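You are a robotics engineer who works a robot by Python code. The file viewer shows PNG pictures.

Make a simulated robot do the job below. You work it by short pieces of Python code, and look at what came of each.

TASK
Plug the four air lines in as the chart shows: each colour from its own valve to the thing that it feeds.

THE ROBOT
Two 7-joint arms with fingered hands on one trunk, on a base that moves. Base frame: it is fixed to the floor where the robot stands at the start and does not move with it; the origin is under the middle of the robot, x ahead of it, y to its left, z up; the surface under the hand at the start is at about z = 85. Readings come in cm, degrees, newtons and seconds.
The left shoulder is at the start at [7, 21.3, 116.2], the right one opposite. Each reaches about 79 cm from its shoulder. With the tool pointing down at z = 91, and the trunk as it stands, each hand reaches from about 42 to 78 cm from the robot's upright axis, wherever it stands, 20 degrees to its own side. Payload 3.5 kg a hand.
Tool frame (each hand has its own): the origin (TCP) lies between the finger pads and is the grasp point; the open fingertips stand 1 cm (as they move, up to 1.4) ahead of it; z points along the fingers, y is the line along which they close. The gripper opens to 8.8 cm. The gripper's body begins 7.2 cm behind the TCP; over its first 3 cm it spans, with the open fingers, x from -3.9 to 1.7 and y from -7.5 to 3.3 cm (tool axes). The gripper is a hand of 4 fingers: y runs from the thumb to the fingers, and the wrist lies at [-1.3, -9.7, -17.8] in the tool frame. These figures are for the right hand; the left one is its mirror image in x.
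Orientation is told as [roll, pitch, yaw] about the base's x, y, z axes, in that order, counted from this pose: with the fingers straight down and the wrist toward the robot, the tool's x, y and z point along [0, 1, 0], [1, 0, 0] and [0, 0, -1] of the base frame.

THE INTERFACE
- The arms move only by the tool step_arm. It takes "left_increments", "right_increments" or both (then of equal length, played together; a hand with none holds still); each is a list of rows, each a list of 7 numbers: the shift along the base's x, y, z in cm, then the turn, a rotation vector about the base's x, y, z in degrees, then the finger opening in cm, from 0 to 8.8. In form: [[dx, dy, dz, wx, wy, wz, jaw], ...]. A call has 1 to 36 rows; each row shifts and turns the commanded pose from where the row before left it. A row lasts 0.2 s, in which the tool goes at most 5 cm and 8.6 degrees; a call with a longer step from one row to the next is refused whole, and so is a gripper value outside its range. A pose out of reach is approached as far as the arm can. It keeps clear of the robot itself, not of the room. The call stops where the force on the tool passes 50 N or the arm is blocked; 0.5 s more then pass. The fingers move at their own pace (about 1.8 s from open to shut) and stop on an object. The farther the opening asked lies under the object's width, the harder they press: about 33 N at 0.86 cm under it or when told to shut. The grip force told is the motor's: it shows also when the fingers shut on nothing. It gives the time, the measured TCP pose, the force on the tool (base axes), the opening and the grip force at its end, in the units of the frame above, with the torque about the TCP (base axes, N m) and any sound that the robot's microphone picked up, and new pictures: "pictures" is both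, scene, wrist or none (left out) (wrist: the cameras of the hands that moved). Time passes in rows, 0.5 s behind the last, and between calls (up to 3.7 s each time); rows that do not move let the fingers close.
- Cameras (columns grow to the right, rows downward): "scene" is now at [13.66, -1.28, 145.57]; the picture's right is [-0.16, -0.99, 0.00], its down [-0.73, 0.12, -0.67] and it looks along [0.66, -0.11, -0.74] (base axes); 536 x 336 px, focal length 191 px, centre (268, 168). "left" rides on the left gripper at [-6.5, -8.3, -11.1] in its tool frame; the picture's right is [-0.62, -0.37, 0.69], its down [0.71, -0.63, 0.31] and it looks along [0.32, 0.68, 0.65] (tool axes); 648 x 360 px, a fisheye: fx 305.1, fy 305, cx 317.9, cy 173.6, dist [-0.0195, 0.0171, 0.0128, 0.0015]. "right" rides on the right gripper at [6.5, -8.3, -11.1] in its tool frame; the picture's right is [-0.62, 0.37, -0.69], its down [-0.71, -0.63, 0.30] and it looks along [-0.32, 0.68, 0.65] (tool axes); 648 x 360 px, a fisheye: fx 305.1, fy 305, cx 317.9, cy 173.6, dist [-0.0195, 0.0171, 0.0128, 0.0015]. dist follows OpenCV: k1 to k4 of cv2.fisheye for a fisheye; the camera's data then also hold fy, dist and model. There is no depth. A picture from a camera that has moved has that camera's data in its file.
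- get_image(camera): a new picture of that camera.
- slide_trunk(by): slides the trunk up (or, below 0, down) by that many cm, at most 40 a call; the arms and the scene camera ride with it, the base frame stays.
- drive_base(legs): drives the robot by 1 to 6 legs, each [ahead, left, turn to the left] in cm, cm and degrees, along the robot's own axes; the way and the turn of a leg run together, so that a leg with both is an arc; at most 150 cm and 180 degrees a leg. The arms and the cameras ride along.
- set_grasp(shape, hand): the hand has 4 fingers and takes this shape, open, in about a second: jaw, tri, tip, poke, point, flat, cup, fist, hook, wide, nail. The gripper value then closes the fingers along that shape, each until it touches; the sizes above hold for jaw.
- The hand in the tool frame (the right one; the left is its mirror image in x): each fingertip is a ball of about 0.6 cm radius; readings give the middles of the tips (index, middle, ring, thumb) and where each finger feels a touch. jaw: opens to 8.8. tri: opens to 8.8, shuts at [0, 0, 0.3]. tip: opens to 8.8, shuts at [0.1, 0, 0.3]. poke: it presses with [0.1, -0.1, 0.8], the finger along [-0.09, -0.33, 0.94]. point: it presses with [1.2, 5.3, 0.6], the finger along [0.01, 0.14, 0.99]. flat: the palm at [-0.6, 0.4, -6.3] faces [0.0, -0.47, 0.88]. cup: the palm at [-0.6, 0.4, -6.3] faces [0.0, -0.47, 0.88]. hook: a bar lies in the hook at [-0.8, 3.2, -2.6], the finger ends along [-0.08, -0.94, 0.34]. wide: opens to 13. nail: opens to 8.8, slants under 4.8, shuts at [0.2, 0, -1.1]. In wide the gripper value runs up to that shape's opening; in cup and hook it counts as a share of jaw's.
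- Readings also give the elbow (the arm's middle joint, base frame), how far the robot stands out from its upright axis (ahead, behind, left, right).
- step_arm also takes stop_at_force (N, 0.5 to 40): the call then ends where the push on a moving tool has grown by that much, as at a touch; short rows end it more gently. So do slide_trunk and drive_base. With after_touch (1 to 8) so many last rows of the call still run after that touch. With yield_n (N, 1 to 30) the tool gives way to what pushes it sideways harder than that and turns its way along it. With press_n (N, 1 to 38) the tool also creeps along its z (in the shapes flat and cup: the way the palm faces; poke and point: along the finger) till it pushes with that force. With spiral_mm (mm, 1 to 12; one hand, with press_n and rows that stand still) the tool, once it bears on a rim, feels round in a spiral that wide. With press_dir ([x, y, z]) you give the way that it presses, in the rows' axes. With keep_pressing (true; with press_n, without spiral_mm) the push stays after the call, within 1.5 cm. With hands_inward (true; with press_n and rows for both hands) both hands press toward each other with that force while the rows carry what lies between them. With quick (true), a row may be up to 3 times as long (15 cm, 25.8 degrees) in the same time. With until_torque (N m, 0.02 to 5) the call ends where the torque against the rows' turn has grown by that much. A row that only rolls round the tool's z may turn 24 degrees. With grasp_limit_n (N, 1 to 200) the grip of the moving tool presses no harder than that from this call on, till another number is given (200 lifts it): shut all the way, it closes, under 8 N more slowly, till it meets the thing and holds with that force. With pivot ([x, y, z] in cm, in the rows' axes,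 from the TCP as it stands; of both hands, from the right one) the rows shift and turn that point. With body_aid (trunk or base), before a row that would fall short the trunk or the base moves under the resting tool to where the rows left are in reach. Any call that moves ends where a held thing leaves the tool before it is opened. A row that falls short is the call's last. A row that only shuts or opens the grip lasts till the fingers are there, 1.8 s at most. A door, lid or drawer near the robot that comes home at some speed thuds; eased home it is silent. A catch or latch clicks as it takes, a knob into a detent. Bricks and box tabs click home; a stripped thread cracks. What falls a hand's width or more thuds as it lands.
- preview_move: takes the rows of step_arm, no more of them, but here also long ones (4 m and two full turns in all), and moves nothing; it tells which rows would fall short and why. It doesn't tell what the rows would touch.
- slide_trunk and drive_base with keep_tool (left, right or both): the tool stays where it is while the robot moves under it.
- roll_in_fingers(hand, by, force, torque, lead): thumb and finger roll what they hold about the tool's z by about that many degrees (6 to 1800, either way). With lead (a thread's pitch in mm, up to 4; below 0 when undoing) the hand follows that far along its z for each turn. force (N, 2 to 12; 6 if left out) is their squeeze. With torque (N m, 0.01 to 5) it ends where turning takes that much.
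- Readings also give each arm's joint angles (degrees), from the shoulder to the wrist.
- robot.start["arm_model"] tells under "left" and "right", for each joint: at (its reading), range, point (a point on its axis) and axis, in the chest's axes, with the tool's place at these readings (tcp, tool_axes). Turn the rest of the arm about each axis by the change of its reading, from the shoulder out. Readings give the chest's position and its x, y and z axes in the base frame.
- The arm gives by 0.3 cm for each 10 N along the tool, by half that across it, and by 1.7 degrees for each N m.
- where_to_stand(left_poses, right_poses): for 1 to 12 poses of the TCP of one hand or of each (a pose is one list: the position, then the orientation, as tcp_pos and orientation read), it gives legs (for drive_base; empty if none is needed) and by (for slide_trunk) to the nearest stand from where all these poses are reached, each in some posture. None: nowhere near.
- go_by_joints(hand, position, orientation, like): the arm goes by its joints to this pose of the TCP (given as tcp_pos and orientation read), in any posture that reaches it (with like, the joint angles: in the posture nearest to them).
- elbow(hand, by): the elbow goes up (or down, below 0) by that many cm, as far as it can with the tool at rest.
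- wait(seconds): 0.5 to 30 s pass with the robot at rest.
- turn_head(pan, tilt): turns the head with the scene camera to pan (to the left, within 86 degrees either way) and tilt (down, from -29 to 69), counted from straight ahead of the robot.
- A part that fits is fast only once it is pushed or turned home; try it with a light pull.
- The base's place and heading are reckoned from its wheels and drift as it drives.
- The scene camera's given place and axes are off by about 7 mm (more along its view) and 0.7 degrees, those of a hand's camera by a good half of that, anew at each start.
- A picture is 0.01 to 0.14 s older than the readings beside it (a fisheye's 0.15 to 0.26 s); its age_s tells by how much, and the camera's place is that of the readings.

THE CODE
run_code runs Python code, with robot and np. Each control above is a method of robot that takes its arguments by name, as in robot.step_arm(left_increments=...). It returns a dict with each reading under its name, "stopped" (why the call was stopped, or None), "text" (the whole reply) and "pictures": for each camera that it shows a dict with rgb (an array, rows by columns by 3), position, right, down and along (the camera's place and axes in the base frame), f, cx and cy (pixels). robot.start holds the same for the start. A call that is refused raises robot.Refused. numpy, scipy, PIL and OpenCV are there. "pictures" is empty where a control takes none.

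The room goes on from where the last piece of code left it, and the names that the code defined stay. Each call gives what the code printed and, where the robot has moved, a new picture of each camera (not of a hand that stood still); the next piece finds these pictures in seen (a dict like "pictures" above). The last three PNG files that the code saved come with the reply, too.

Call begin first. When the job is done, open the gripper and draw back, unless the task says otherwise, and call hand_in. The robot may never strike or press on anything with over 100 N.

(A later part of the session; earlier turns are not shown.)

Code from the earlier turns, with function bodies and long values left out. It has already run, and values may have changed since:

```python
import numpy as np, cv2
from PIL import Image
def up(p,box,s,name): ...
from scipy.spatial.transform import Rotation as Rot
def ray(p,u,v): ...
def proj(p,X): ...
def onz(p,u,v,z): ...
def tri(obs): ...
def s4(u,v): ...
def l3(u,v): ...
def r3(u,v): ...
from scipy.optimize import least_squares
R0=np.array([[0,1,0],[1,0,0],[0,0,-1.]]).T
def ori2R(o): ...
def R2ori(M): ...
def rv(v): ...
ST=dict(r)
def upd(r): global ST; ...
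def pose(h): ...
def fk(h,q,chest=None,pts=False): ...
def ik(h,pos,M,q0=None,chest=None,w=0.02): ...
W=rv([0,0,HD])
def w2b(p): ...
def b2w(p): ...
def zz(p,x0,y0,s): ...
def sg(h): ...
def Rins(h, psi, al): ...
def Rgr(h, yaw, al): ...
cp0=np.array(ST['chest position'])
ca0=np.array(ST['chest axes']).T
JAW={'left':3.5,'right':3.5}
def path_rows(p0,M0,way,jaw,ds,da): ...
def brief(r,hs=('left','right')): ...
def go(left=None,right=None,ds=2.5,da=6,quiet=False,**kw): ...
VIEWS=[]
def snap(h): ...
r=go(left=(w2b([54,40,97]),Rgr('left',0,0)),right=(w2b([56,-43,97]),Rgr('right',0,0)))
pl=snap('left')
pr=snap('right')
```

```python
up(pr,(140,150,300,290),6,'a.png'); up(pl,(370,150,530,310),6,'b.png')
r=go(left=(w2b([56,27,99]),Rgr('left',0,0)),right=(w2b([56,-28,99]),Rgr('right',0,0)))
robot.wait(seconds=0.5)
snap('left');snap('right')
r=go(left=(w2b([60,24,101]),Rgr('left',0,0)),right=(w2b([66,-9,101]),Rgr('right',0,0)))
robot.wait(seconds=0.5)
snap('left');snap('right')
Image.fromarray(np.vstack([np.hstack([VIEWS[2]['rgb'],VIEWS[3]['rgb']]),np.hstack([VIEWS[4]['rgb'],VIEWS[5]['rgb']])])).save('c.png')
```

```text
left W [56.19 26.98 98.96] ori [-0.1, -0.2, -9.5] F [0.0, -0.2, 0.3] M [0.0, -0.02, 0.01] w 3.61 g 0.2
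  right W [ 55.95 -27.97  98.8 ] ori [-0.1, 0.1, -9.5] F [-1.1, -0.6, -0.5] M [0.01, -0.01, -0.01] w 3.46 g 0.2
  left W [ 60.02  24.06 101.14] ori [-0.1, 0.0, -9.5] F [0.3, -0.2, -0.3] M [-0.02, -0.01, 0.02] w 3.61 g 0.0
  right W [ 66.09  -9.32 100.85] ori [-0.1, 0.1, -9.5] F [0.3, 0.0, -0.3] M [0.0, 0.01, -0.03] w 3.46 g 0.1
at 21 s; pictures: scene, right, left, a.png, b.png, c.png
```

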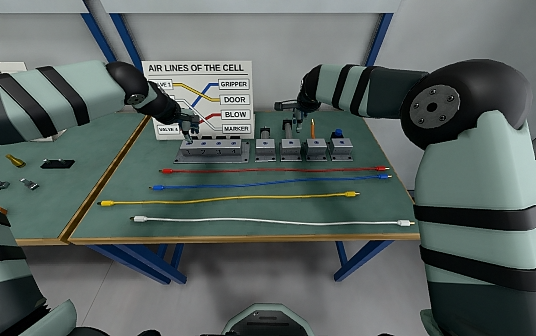

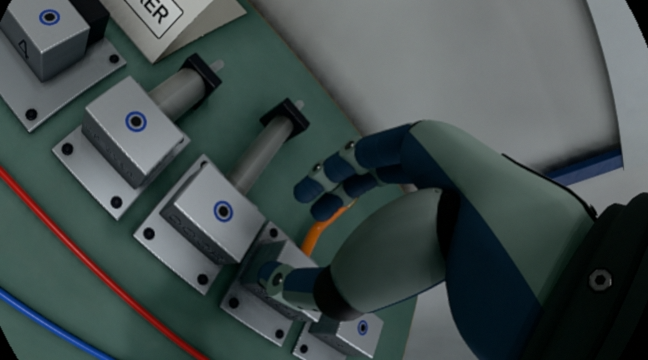

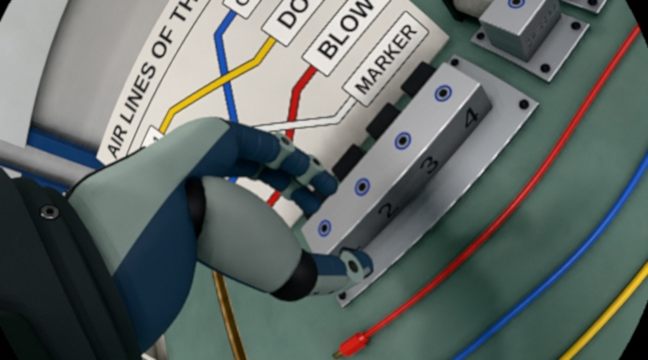

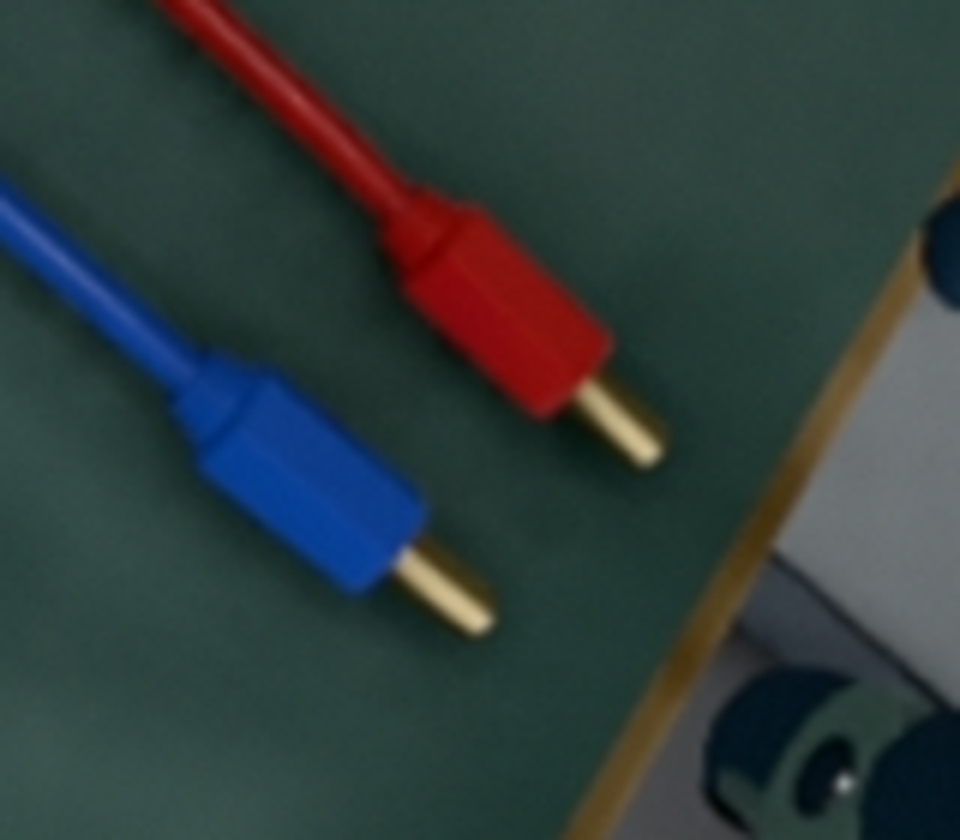

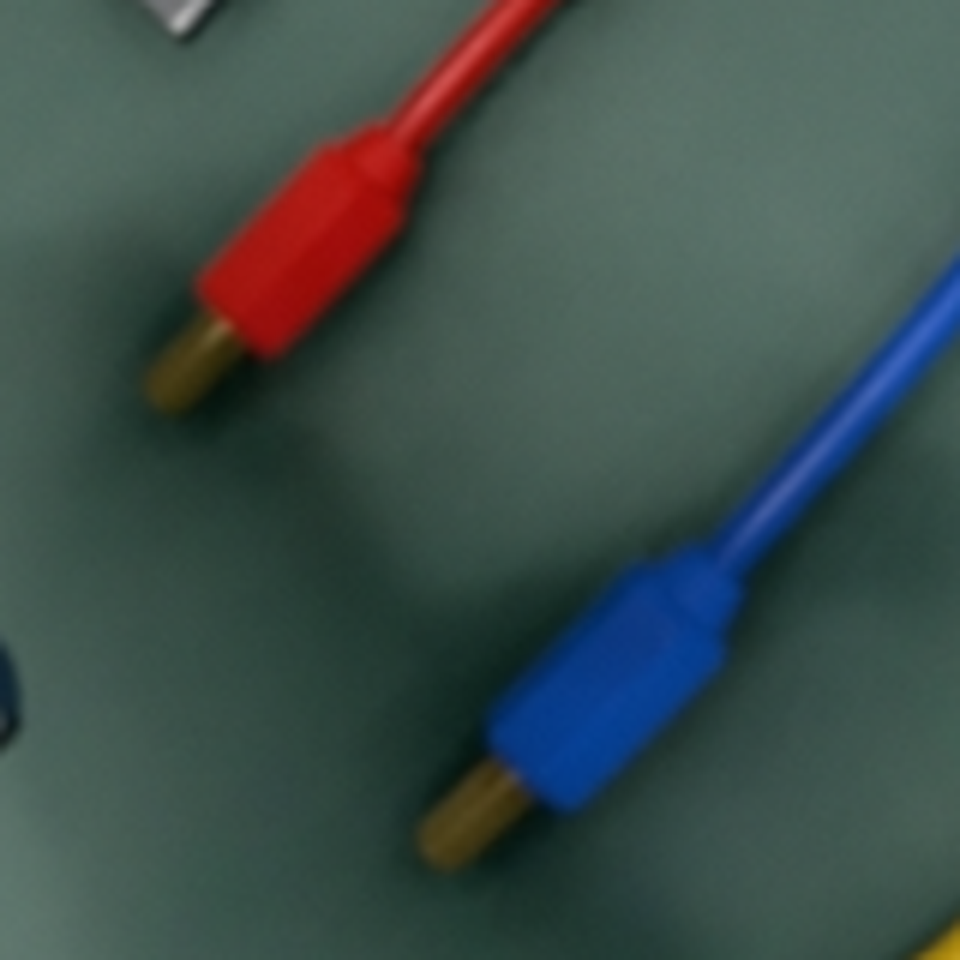

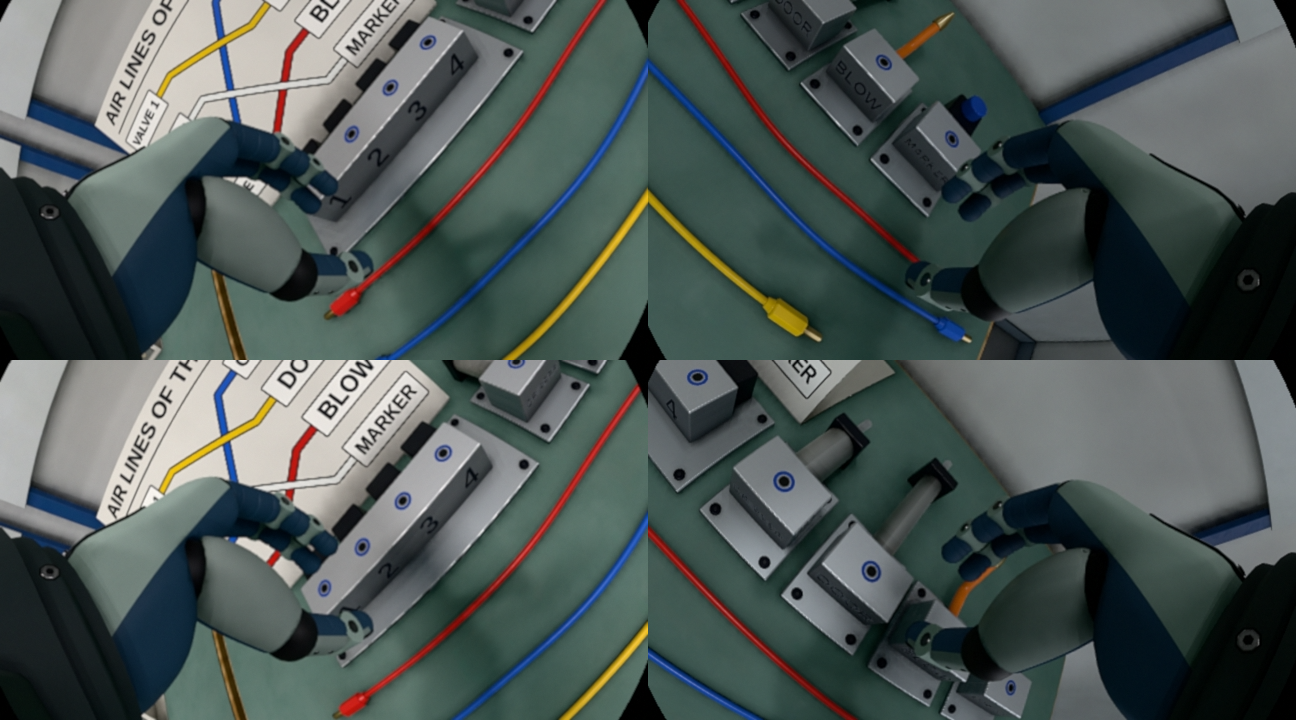

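```python
def look(h):
    upd(robot.wait(seconds=0.5)); return snap(h)
def both():
    upd(robot.wait(seconds=0.5)); return snap('left'),snap('right')
r=go(left=(w2b([60,32,102]),Rins('left',50,25)),right=(w2b([62,-26,102]),Rins('right',50,25))); both()
print(r['left_joint angles'],r['right_joint angles'])
r=go(left=(w2b([64,20,99]),Rins('left',50,25)),right=(w2b([64,-10,99]),Rins('right',50,25))); both()
print(r['left_joint angles'],r['right_joint angles'])
def sheet(vs,name,cols=2):
    ims=[v['rgb'] for v in vs]
    while len(ims)%cols: ims.append(np.zeros_like(ims[0]))
    Image.fromarray(np.vstack([np.hstack(ims[i:i+cols]) for i in range(0,len(ims),cols)])).save(name)
sheet(VIEWS[6:10],'a.png')
```

```text
left W [ 60.    32.08 101.96] ori [-64.3, -0.1, 30.5] F [-0.4, 0.7, 0.7] M [0.02, 0.01, -0.04] w 3.61 g 0.0
  right W [ 62.03 -25.8  102.19] ori [65.4, 0.0, -49.9] F [0.2, -0.1, -0.4] M [0.0, 0.02, -0.01] w 3.46 g 0.1
[127.7, 77.3, 47.8, 109.2, 15.2, 16.0, -3.9] [139.0, 55.6, 23.9, 110.7, 1.0, 24.7, 13.4]
  left W [63.99 19.71 98.93] ori [-65.5, 0.3, 30.5] F [0.0, -0.7, 0.4] M [-0.01, -0.02, -0.01] w 3.61 g 0.0
  right W [64.05 -9.89 99.09] ori [65.1, -0.3, -49.4] F [-0.1, 0.3, 0.0] M [-0.04, 0.0, -0.01] w 3.46 g 0.0
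[115.4, 55.1, 51.1, 108.3, 8.5, 33.0, 8.8] [124.4, 29.2, 39.1, 108.2, 13.4, 42.8, 36.5]
at 28 s; pictures: scene, right, left, a.png
```

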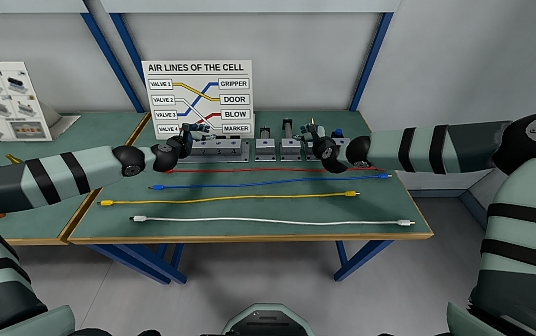

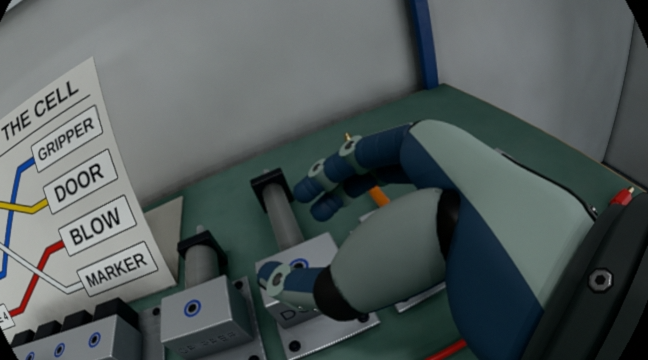

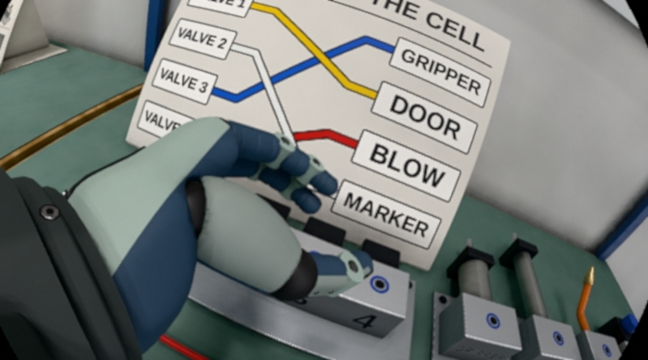

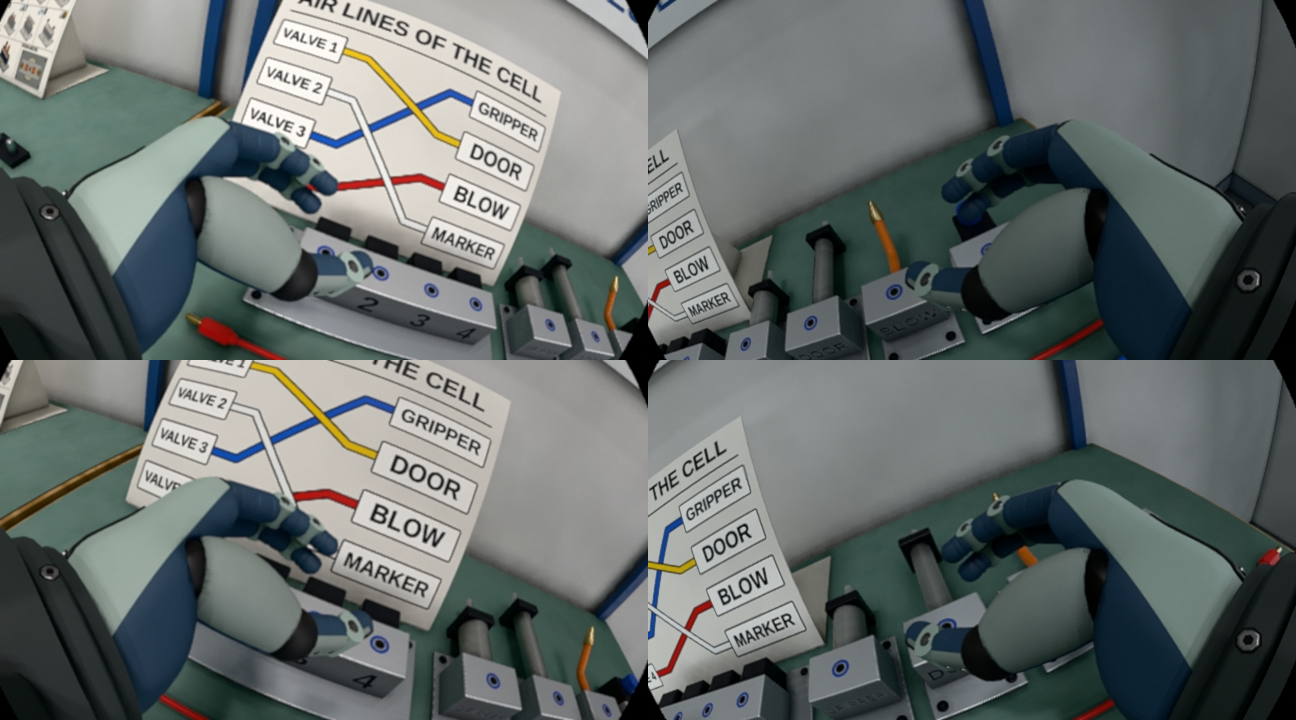

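```python
r=go(left=(w2b([58,8,102]),Rins('left',20,55)),right=(w2b([60,-30,102]),Rins('right',20,55))); both()
r=go(left=(w2b([62,34,102]),Rins('left',20,60)),right=(w2b([60,2,102]),Rins('right',20,55))); both()
r=go(left=(w2b([66,40,103]),Rgr('left',15,-10)),right=(w2b([68,-22,104]),Rgr('right',-15,-10))); both()
SOCK={'v1':[67.6,30.6,91.5],'v2':[67.8,25,91.5],'v3':[67.9,19.4,91.5],'v4':[68.05,13.7,91.5],'d1':[68.25,2,91.5],'d2':[68.5,-7.8,91.5],'d3':[68.7,-17.6,91.5],'d4':[68.95,-27.4,91.5]}
SOCK={k:w2b(v) for k,v in SOCK.items()}
from scipy import ndimage as ndi
def ringfit(p,X,dbg=None):
    # fit a ring template lying in the plane z=X[2]
    uv=proj(p,X)
    if not(8<uv[0]<640 and 8<uv[1]<352): return None
    J=np.stack([proj(p,X+[.5,0,0])-proj(p,X-[.5,0,0]),proj(p,X+[0,.5,0])-proj(p,X-[0,.5,0])],1)
    im=p['rgb'].astype(float); bl=(im[...,2]-.5*(im[...,0]+im[...,1]))/(im.mean(2)+20); gr=im.mean(2)
    th=np.linspace(0,2*np.pi,32,endpoint=False); c=np.stack([np.cos(th),np.sin(th)])
    def smp(I,c0,r): q=c0[:,None]+J@(c*r); return ndi.map_coordinates(I,[q[1],q[0]],order=1,mode='nearest')
    def sc(c0):
        a=smp(bl,c0,.62); o=smp(bl,c0,1.15); g=smp(gr,c0,1.15)
        return a.mean()-.5*a.std()-np.abs(o).mean()+.3*(1-smp(gr,c0,.12).mean()/(g.mean()+1))-g.std()/(g.mean()+1)*.5
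    best=max(((sc(uv+[i,j]),i,j) for i in range(-12,13) for j in range(-12,13)))
    c0=uv+best[1:]
    from scipy.optimize import minimize
    s=minimize(lambda x:-sc(x),c0,method='Nelder-Mead',options=dict(initial_simplex=c0+np.array([[0,0],[.7,0],[0,.7]]),xatol=.02,fatol=1e-5))
    return s.x,-s.fun
OBS=[];tiles=[]
for i,p in enumerate(VIEWS):
    for k,X in SOCK.items():
        o=ringfit(p,X)
        if o is None: continue
        if o[1]>.2:
            OBS.append((i,k,o[0],o[1]))
            M_=np.array([[4,0,48-4*o[0][0]],[0,4,48-4*o[0][1]]]); t=cv2.warpAffine(p['rgb'],M_,(97,97),flags=cv2.INTER_CUBIC)
            t[48,44:53]=[255,0,0];t[44:53,48]=[255,0,0];cv2.putText(t,f'{len(OBS)-1} {i}{k} {o[1]:.2f}',(1,10),0,.35,(255,255,0));tiles.append(t)
while len(tiles)%12: tiles.append(np.zeros_like(tiles[0]))
Image.fromarray(np.vstack([np.hstack(tiles[i:i+12]) for i in range(0,len(tiles),12)])).save('b.png')
sheet(VIEWS[10:16],'a.png')
```

```text
left W [ 57.87   8.07 102.21] ori [-34.7, 0.0, 60.4] F [-0.6, 0.3, 1.1] M [-0.01, 0.02, 0.02] w 3.61 g 0.0
  right W [ 59.77 -30.19 101.96] ori [34.8, 0.2, -79.3] F [-0.1, 0.6, 0.5] M [0.02, 0.02, 0.0] w 3.46 g 0.1
  left W [ 61.97  34.21 101.85] ori [-29.9, -0.1, 60.2] F [0.0, 0.2, -0.3] M [-0.03, -0.02, -0.03] w 3.61 g 0.0
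  right W [ 60.05  -1.19 102.07] ori [34.8, 0.0, -79.8] F [-0.1, -0.1, 0.0] M [0.0, -0.01, -0.03] w 3.46 g 0.0
  left W [ 66.22  40.06 102.9 ] ori [-10.2, 0.1, 5.9] F [0.6, 0.6, -0.2] M [0.02, 0.02, -0.01] w 3.61 g 0.2
  right W [ 67.86 -22.04 103.99] ori [10.2, 0.0, -24.3] F [0.2, -1.0, 1.2] M [0.01, 0.02, 0.03] w 3.46 g 0.1
at 37 s; pictures: scene, right, left, b.png, a.png
```

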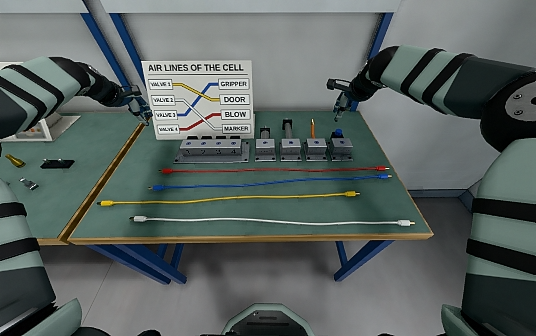

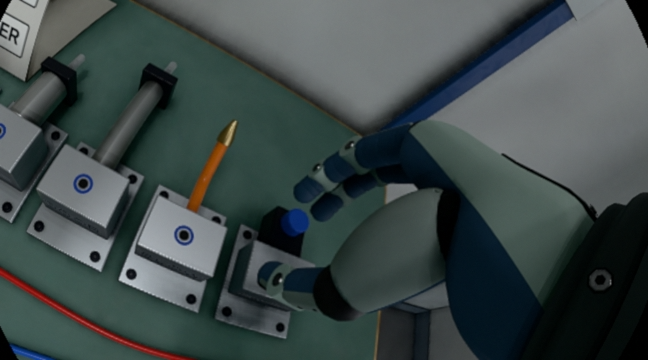

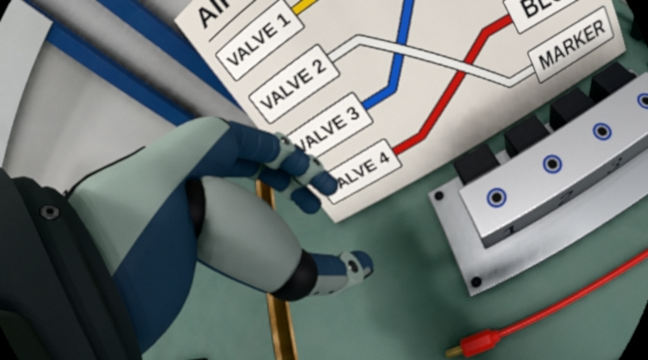

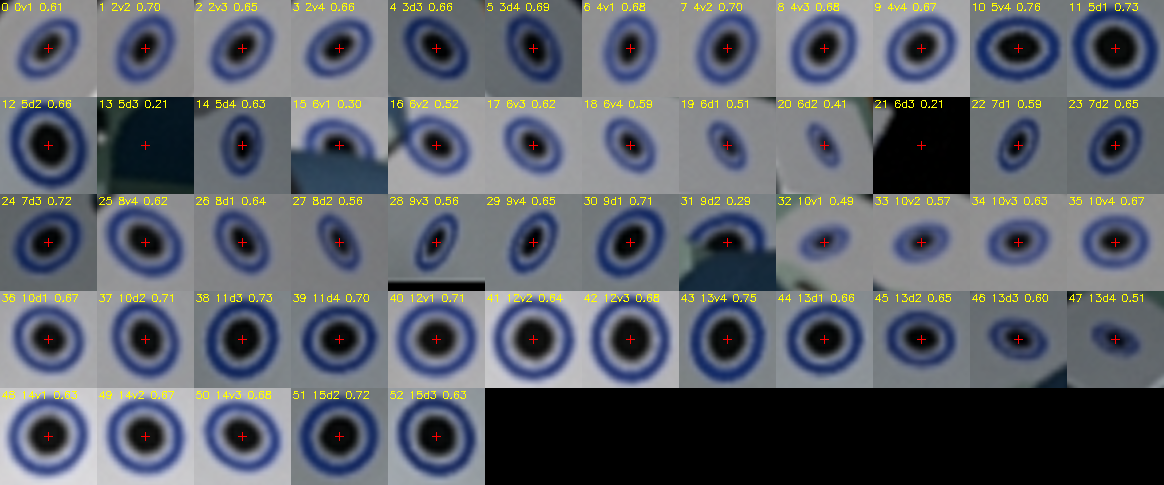

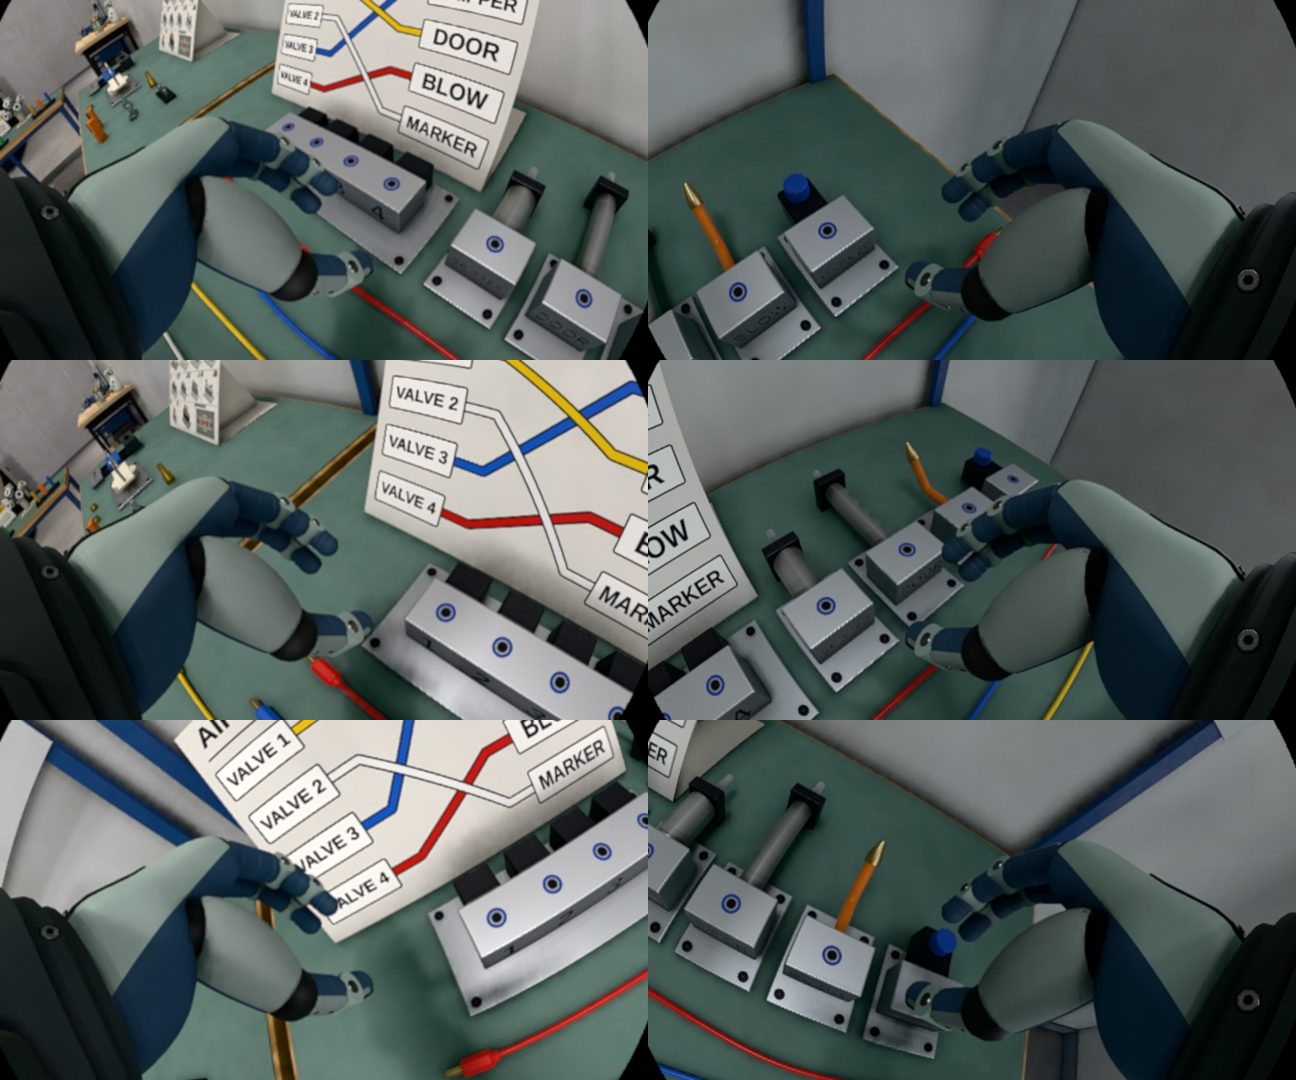

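```python
OB=[o for o in OBS if o[3]>.4]
keys=list(SOCK)
def camM(p): return np.stack([p['right'],p['down'],p['along']],1)
def corr(p,c,dv=None):
    M=camM(p); q=dict(p); q['position']=p['position']+M@c[:3]; M2=M@rv(c[3:6])
    if dv is not None:
        t=p['tcp'][0]; Rr=rv(dv[3:]); q['position']=t+dv[:3]+Rr@(q['position']-t); M2=Rr@M2
    q['right'],q['down'],q['along']=M2.T
    return q
NV=len(VIEWS)
def res(x,sp=0.06,sa=0.12):
    c={'left':x[:6],'right':x[6:12]};X=x[12:36].reshape(8,3);dv=x[36:].reshape(NV,6)
    cams=[corr(p,c[p['hand']],dv[i]) for i,p in enumerate(VIEWS[:NV])]
    e=[(proj(cams[i],X[keys.index(k)])-uv)/.25 for i,k,uv,s in OB]
    return np.r_[np.concatenate(e),x[:3]/.3,x[3:6]/.35,x[6:9]/.3,x[9:12]/.35,(dv[:,:3]/sp).ravel(),(dv[:,3:]/sa).ravel()]
x0=np.r_[np.zeros(12),np.concatenate([SOCK[k] for k in keys]),np.zeros(NV*6)]
s=least_squares(res,x0)
print('rms px',np.sqrt(np.mean(s.fun[:2*len(OB)]**2))*.25)
cov=np.linalg.inv(s.jac.T@s.jac);sd=np.sqrt(np.diag(cov))
CAL={'left':s.x[:6],'right':s.x[6:12]};print(CAL,sd[:12])
for i,k in enumerate(keys):
    SOCK[k]=s.x[12+3*i:15+3*i];print(k,b2w(SOCK[k]),sd[12+3*i:15+3*i])
print(s.x[36:].reshape(NV,6))
for h,i in (('left',0),('right',1)):
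    for j in (i,i+6,i+10):
        p=VIEWS[j];t,M=p['tcp'];print(h,(p['position']-t)@M,(M.T@camM(p)).ravel().round(3))
```

```text
rms px 0.0637920948407313
{'left': array([-0.05,  0.27,  0.12,  0.01, -0.14, -0.01]), 'right': array([ 0.17, -0.02,  0.94, -0.05,  0.29, -0.35])} [0.08 0.08 0.08 0.15 0.16 0.1  0.08 0.07 0.08 0.12 0.17 0.09]
v1 [68.8  31.37 89.95] [0.07 0.04 0.09]
v2 [68.96 25.54 89.96] [0.06 0.04 0.07]
v3 [69.12 19.72 89.97] [0.06 0.04 0.07]
v4 [69.26 13.92 89.98] [0.05 0.05 0.06]
d1 [69.6   1.63 90.03] [0.05 0.05 0.06]
d2 [69.86 -8.34 90.09] [0.06 0.05 0.07]
d3 [ 70.13 -18.32  90.14] [0.07 0.05 0.08]
d4 [ 70.41 -28.3   90.2 ] [0.08 0.07 0.1 ]
[[ 0.01  0.02  0.    0.01 -0.    0.02]
 [-0.    0.    0.    0.    0.   -0.  ]
 [-0.02  0.04  0.03 -0.   -0.01  0.02]
 [-0.    0.03  0.    0.01  0.    0.04]
 [ 0.05 -0.02 -0.04 -0.   -0.02 -0.01]
 [ 0.06  0.   -0.01  0.04 -0.05 -0.03]
 [-0.04 -0.   -0.06  0.05  0.06  0.01]
 [-0.03 -0.02 -0.03 -0.06  0.05  0.05]
 [ 0.08 -0.07  0.1  -0.09 -0.08  0.  ]
 [ 0.02 -0.01  0.01 -0.03 -0.02  0.  ]
 [-0.07 -0.02  0.04 -0.01  0.02 -0.03]
 [ 0.05 -0.01  0.03  0.01 -0.06 -0.04]
 [ 0.    0.03 -0.    0.03 -0.    0.01]
 [-0.05  0.   -0.06  0.01  0.08 -0.05]
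 [-0.02  0.   -0.    0.    0.02 -0.03]
 [-0.04  0.01 -0.    0.01  0.04  0.03]]
left [ -6.47  -8.19 -11.02] [-0.62  0.71  0.33 -0.37 -0.63  0.69  0.69  0.3   0.65]
left [ -6.59  -8.33 -11.09] [-0.62  0.71  0.32 -0.37 -0.63  0.68  0.69  0.31  0.66]
left [ -6.55  -8.21 -10.92] [-0.62  0.71  0.33 -0.37 -0.63  0.68  0.69  0.3   0.65]
right [  6.62  -8.29 -11.33] [-0.62 -0.71 -0.33  0.37 -0.63  0.68 -0.69  0.3   0.65]
right [  6.67  -8.25 -11.05] [-0.62 -0.71 -0.32  0.37 -0.63  0.69 -0.69  0.31  0.65]
right [  6.58  -8.31 -11.27] [-0.62 -0.72 -0.33  0.37 -0.63  0.68 -0.69  0.3   0.65]
at 37 s; pictures: none, as the robot has not moved
```

```python
def C(p): 
    if 'hand' in p and not p.get('cal'):
        q=corr(p,CAL[p['hand']]); q['cal']=True; return q
    return p
a=zz(C(VIEWS[1]),140,150,6); b=zz(C(VIEWS[0]),370,150,6)
for n,o,z in [('top far rear',a(275,372),86.4),('top far front',a(428,505),86.4),('bot near rear',a(198,462),85),('bot near front',a(355,597),85),('top near front',a(395,555),86.4),('tip',a(485,625),85.7),('collar end',a(192,378),85.7),
 ('L top far rear',b(630,565),86.4),('L top far front',b(485,728),86.4),('L bot near rear',b(725,660),85),('L bot near front',b(572,815),85),('L tip',b(438,852),85.7),('L collar',b(725,565),85.7)]:
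    print(n,b2w(onz(*o,z)))
def zoom(p,X,half=40,s=8,lines=None,name=None):
    p=C(p); uv=proj(p,X); x0=int(uv[0]-half);y0=int(uv[1]-half)
    im=np.array(Image.fromarray(p['rgb']).crop((x0,y0,x0+2*half,y0+2*half)).resize((2*half*s,2*half*s),Image.BICUBIC))
    for ln in (lines or []):
        q=(np.atleast_2d(proj(p,ln))-[x0,y0]+.5)*s-.5
        cv2.polylines(im,[(q*16).astype(np.int32)],False,(255,0,255),1,cv2.LINE_AA,4)
    if name: Image.fromarray(im).save(name)
    return im,zz(p,x0,y0,s)
i1,f1=zoom(VIEWS[3],w2b([50,-27,85.7]),40,8)
i2,f2=zoom(VIEWS[14],w2b([61,37,85.7]),40,8)
Image.fromarray(np.hstack([i1,i2])).save('a.png')
```

```text
top far rear [ 57.49 -39.67  86.4 ]
top far front [ 57.65 -42.28  86.4 ]
bot near rear [ 56.38 -39.83  85.  ]
bot near front [ 56.51 -42.59  85.  ]
top near front [ 56.82 -42.32  86.4 ]
tip [ 57.22 -44.07  85.7 ]
collar end [ 56.9 -39.   85.7]
L top far rear [51.58 36.67 86.4 ]
L top far front [51.25 39.25 86.4 ]
L bot near rear [50.19 36.66 85.  ]
L bot near front [49.97 39.34 85.  ]
L tip [50.56 40.83 85.7 ]
L collar [50.93 35.87 85.7 ]
at 37 s; pictures: a.png
```

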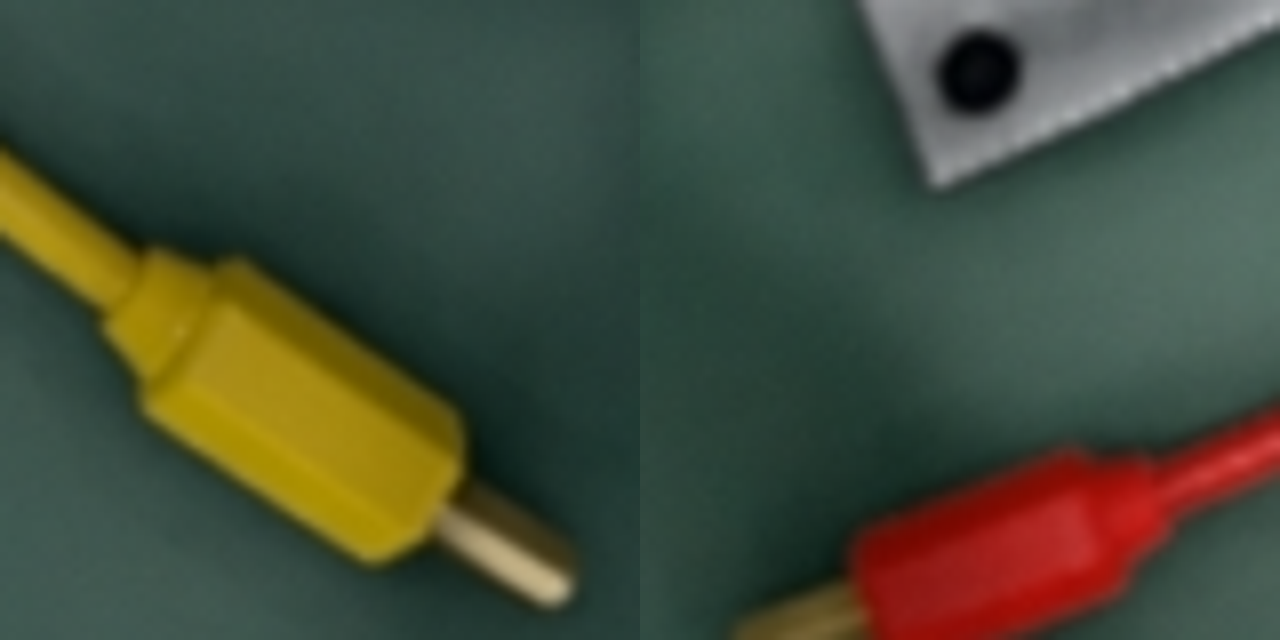

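```python
# plug model: s = distance from stem tip backwards
PM=dict(stem=1.6,hex=2.65,col=0.75,R=0.87,rs=0.3,rc=0.58)
def frame(d):
    d=d/np.linalg.norm(d); u=np.cross(d,[0,0,1.]) if abs(d[2])<.9 else np.cross(d,[0,1.,0]); u/=np.linalg.norm(u); return d,u,np.cross(u,d)
def pluglines(tip,d,roll=0):
    d,u,v=frame(np.array(d,float)); tip=np.array(tip,float)
    def ring(s_,r_,n,ph=0): 
        t=np.linspace(0,2*np.pi,n+1)+ph; return tip-d*s_+r_*(np.outer(np.cos(t),u)+np.outer(np.sin(t),v))
    s1=PM['stem'];s2=s1+PM['hex'];s3=s2+PM['col']
    A=ring(s1,PM['R'],6,np.radians(roll));B=ring(s2,PM['R'],6,np.radians(roll))
    return [ring(0,PM['rs'],16),ring(s1,PM['rs'],16),A,B,ring(s3,PM['rc'],16),np.array([tip,tip-d*s3])]+[np.array([A[i],B[i]]) for i in range(6)]
tip=w2b([57.22,-44.05,85.75]); d=tip-w2b([56.9,-39,85.75])
i1,f1=zoom(VIEWS[1],tip-d*.5,40,8,pluglines(tip,d));i2,f2=zoom(VIEWS[3],tip-d*.5,40,8,pluglines(tip,d))
Image.fromarray(np.hstack([i1,i2])).save('a.png')
tip=w2b([50.56,40.83,85.75]); d=tip-w2b([50.93,35.87,85.75])
i1,f1=zoom(VIEWS[0],tip-d*.5,40,8,pluglines(tip,d))
tip=onz(*zz(C(VIEWS[3]),*(proj(C(VIEWS[3]),w2b([50,-27,85.7]))-40).astype(int),8)(558,585),85.75);b_=onz(*zz(C(VIEWS[3]),*(proj(C(VIEWS[3]),w2b([50,-27,85.7]))-40).astype(int),8)(130,290),85.75)
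print(b2w(tip),b2w(b_));d=tip-b_
i2,f2=zoom(VIEWS[3],tip-d*.5,40,8,pluglines(tip,d))
Image.fromarray(np.hstack([i1,i2])).save('b.png')
```

```text
[ 49.35 -30.26  85.75] [ 49.11 -25.32  85.75]
at 37 s; pictures: a.png, b.png
```

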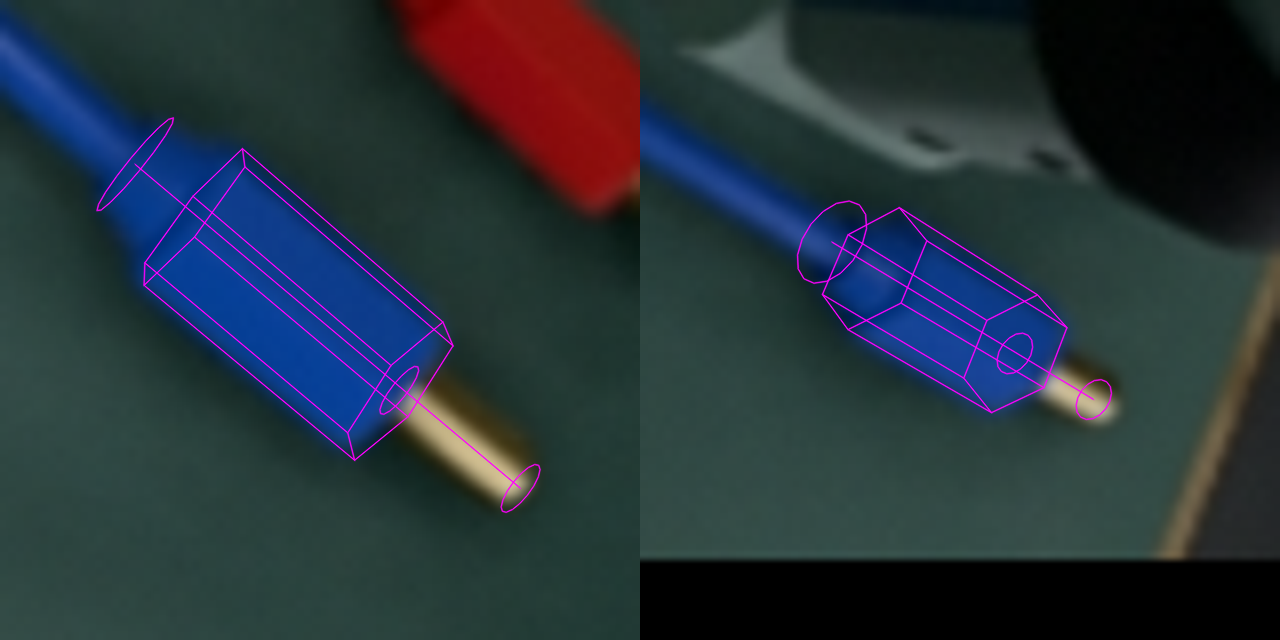

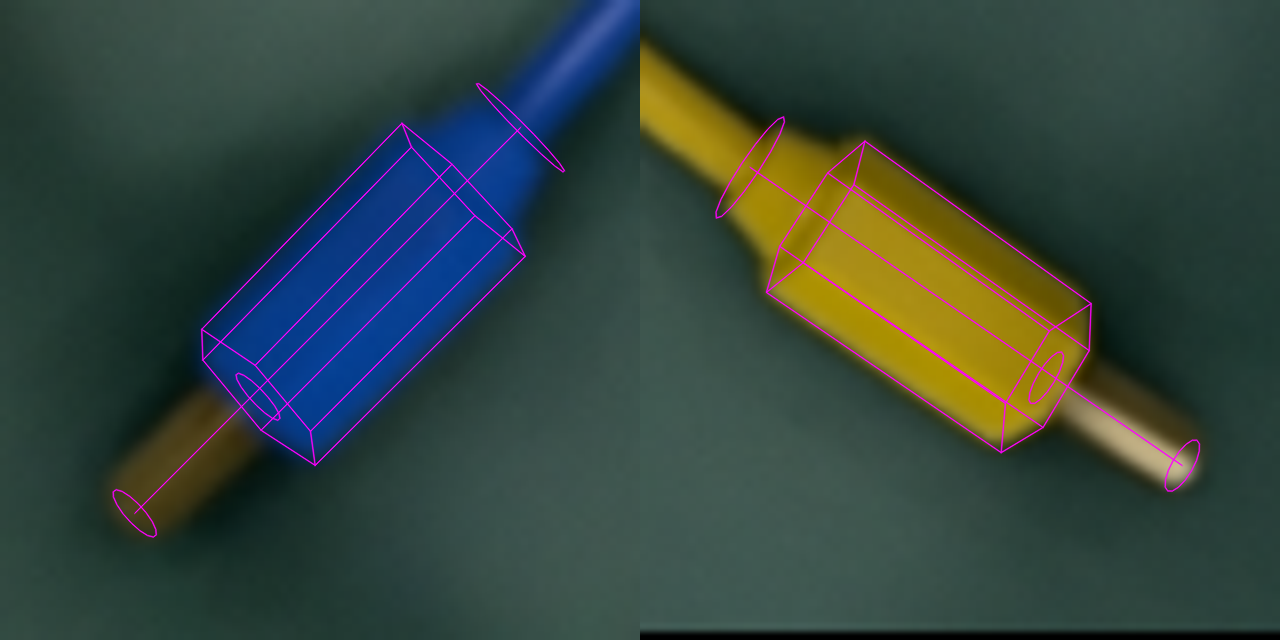

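```python
PM.update(R=0.85,rs=0.37,rc=0.5)
PIN=np.array([0,0,0.3])
def grasp_pose(h,tip,d,al=25,s=3.15,z=85.95):
    d=np.array(d,float);d[2]=0;d/=np.linalg.norm(d); dw=d@W
    yaw=(np.degrees(np.arctan2(dw[1],dw[0]))+90*sg(h)+180)%360-180
    M=Rgr(h,yaw,al); c=tip-d*s; c[2]=z
    return c-M@PIN,M,yaw
tipB=w2b([57.22,-44.08,85.75]); dB=tipB-w2b([56.9,-39,85.75]); dB/=np.linalg.norm(dB)
gp,gM,yaw=grasp_pose('right',tipB,dB);print(b2w(gp),yaw)
JAW['right']=3.2
r=go(right=[(gp+[0,0,12],gM),(gp+[0,0,3],gM)],left=(w2b([55,40,104]),Rgr('left',0,0)))
p=look('right')
def tiplines(h):
    t,M=pose(h);o=[]
    for f in ST[h+'_fingertips']:
        c=t+M@np.array(f);th=np.linspace(0,2*np.pi,17)
        cam=C(VIEWS[-1]);v=c-cam['position'];_,u1,u2=frame(v)
        o.append(c+.6*(np.outer(np.cos(th),u1)+np.outer(np.sin(th),u2)))
    return o
zoom(p,tipB-dB*3+[0,0,1],70,6,pluglines(tipB,dB)+tiplines('right'),'a.png')
print(r['right_joint angles'])
```

```text
[ 57.01 -40.81  86.22] 3.6044205391757203
  left W [ 54.92  39.86 104.  ] ori [0.1, -0.1, -9.6] F [-0.1, -0.6, 0.3] M [0.04, 0.0, -0.01] w 3.61 g 0.1
  right W [ 56.99 -40.96  89.2 ] ori [-24.7, 0.3, -5.8] F [-0.8, 0.4, -0.9] M [-0.02, 0.0, -0.01] w 3.25 g 0.0
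[137.3, 28.4, 3.5, 99.5, 22.2, 11.3, -43.9]
at 41 s; pictures: scene, right, left, a.png
```

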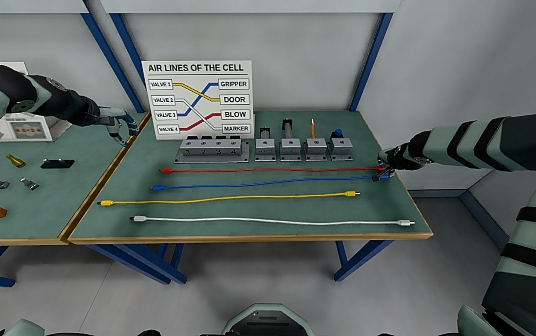

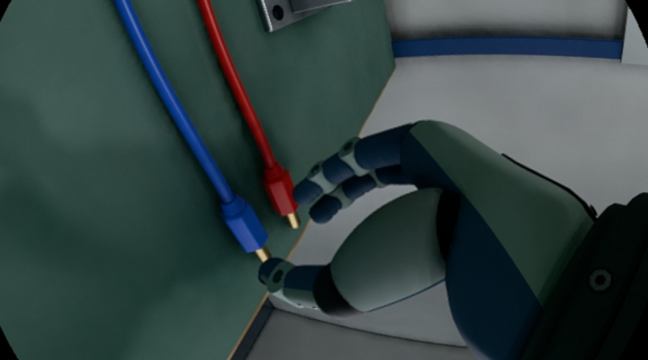

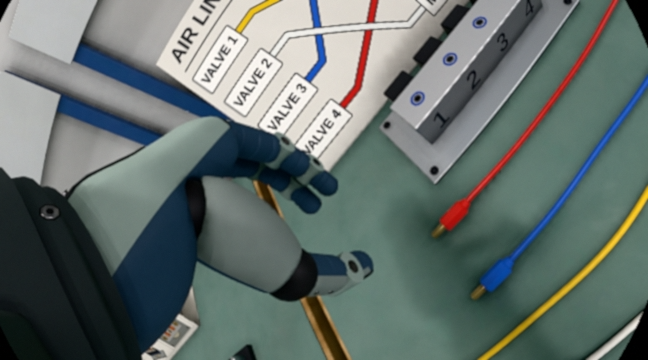

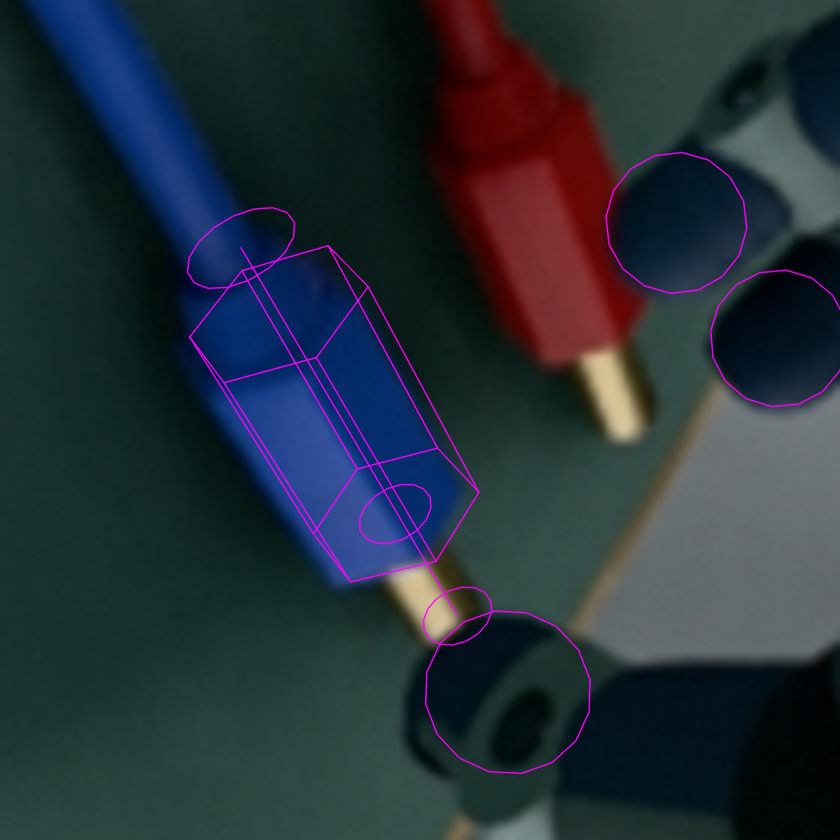

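```python
def rel(h,d,n=1,w=(0,0,0),jaw=None,quiet=False,frameW=True,**kw):
    if jaw is not None: JAW[h]=jaw
    d=np.array(d,float);w=np.array(w,float)
    if frameW: d=W@d;w=W@w
    r=upd(robot.step_arm(**{h+'_increments':[[float(x) for x in list(d/n)+list(w/n)+[JAW[h]]]]*n},**kw))
    if not quiet: brief(r,[h])
    return r
gp=gp+W@[-.1,0,0]
r=go(right=(gp+[0,0,.8],gM),ds=1)
r=rel('right',[0,0,-1.1],8,stop_at_force=2.5)
print(r['text'])
```

```text
right W [ 57.04 -40.92  86.91] ori [-24.9, -0.2, -5.8] F [-0.5, -0.1, 0.0] M [0.03, 0.05, -0.01] w 3.25 g 0.1
  right W [ 56.96 -40.75  86.4 ] ori [-24.9, -0.2, -5.8] F [-1.0, 0.5, 0.5] M [-0.02, 0.01, -0.02] w 3.24 g 0.0
  STOPPED stopped in row 7 (right hand): the force on the tool changed by as much as was asked; the commanded pose now lies on the row's line, as far along as the tool got
   right_touch [None, [-0.43, 3.42, 0.06], None, None]
time: 43.6
left_tcp_pos: [73.97, 36.18, 104.0]
left_orientation: [0.1, -0.1, -9.5]
left_force: [0.6, -0.7, 0.6]
left_moment: [0.01, 0.0, -0.02]
left_width: 3.61
left_grip_force: 0.3
left_shape: tri
left_fingertips: [[-0.72, 2.38, 0.26], [0.76, 2.49, 0.25], [2.16, -0.65, -4.72], [-0.05, -2.45, 0.24]]
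left_joint angles: [160.3, 40.2, 6.5, 92.5, 28.7, -22.4, -44.0]
left_elbow: [37.01, 42.6, 130.51]
right_tcp_pos: [62.7, -43.7, 86.4]
right_orientation: [-24.9, -0.2, -5.8]
right_force: [-1.0, 0.5, 0.5]
right_moment: [-0.02, 0.01, -0.02]
right_width: 3.24
right_grip_force: 0.0
right_shape: tri
right_fingertips: [[0.68, 2.21, 0.31], [-0.72, 2.14, 0.25], [-2.09, -0.58, -4.67], [-0.01, -2.22, 0.13]]
right_touch: [-, [-0.43, 3.42, 0.06], -, -]
right_joint angles: [132.8, 28.5, 3.7, 99.0, 20.3, 15.1, -43.3]
right_elbow: [34.81, -33.59, 125.91]
right joints allow a turn about the tool's z of: [110.0, -120.0]
trunk travel left (down, up): [-66.5, 17.5]
robot x, y, heading: [13.24, 5.88, -9.6]
stands out: [62.3, 26.5, 46.9, 42.6]
chest position: [13.46, 5.84, 110.18]
chest axes: [[0.9862, -0.1654, -0.003], [0.1654, 0.9862, -0.0003], [0.003, -0.0002, 1.0]]
head pan, tilt: [0.1, 48.0]
stopped in row 7 (right hand): the force on the tool changed by as much as was asked; the commanded pose now lies on the row's line, as far along as the tool got
at 44 s; pictures: scene, right
```

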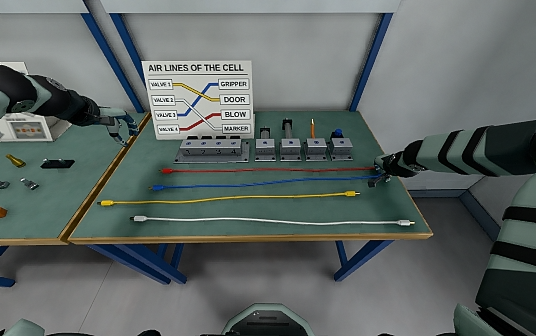

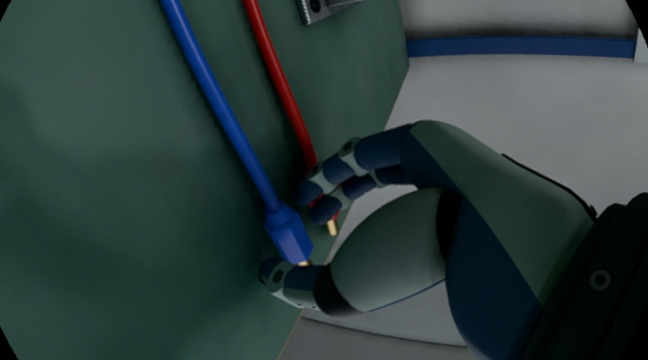

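```python
r=rel('right',[0,0,0],2,jaw=2.2)
r=rel('right',[0,0,-.6],6,stop_at_force=2.5)
print(r['right_fingertips'])
```

```text
right W [ 57.01 -40.83  86.35] ori [-24.8, -0.2, -5.8] F [-0.4, 0.1, 1.7] M [-0.02, 0.01, 0.03] w 1.86 g 0.0
   right_touch [[1.12, 1.7, 0.96], None, None, None]
  right W [ 56.94 -40.73  86.25] ori [-24.9, -0.3, -5.8] F [0.3, -0.2, 1.9] M [0.01, -0.02, -0.03] w 2.33 g 0.1
  STOPPED stopped in row 3 (right hand): the force on the tool changed by as much as was asked; the commanded pose now lies on the row's line, as far along as the tool got
   right_touch [[1.11, 1.77, 0.99], None, None, None]
[[0.68, 1.71, 0.31], [-0.81, 1.7, 0.33], [-2.11, -0.55, -4.57], [-0.03, -1.72, 0.28]]
at 46 s; pictures: scene, right
```

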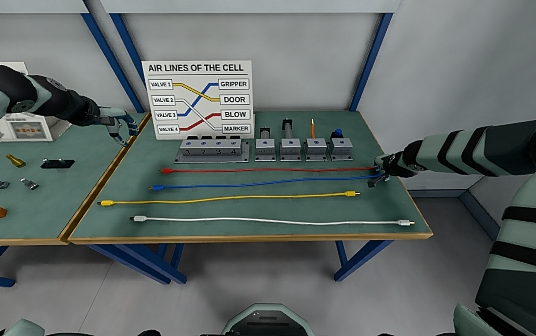

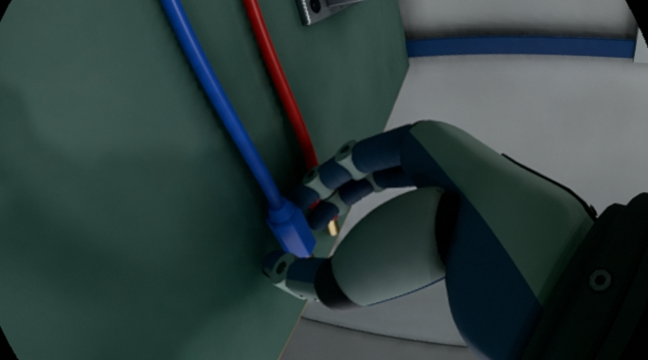

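```python
r=rel('right',[0,0,0],2,jaw=0.0,grasp_limit_n=20)
print(r['right_fingertips'])
p1=look('right')
r=rel('right',[0,0,3],5)
print(r['right_fingertips'])
p2=look('right')
def tcpzoom(p,lines=None,half=60,s=5):
    t,M=p['tcp']; return zoom(p,t+M@PIN,half,s,lines)
Image.fromarray(np.hstack([tcpzoom(p1)[0],tcpzoom(p2)[0]])).save('a.png')
```

```text
right W [ 56.91 -40.73  86.27] ori [-24.8, -0.2, -5.8] F [1.0, 1.0, 1.7] M [-0.02, 0.0, 0.0] w 1.1 g 14.7
   right_touch [[0.64, 0.88, 0.31], [-0.73, 0.76, 0.89], None, [0.15, -0.73, 0.28]]
[[0.78, 1.18, 0.32], [-0.88, 0.96, 0.29], [-2.07, -0.57, -4.99], [0.05, -0.88, 0.23]]
  right W [ 56.97 -40.67  89.29] ori [-24.9, -0.2, -5.8] F [-0.3, 0.2, -0.3] M [-0.02, 0.03, -0.03] w 0.95 g 13.6
   right_touch [[0.64, 0.98, 0.32], [-0.71, 0.89, 0.9], None, [0.08, -0.71, 0.51]]
[[0.66, 1.22, 0.45], [-0.88, 0.96, 0.29], [-2.01, -0.24, -5.5], [0.11, -1.11, 0.18]]
at 50 s; pictures: scene, right, a.png
```

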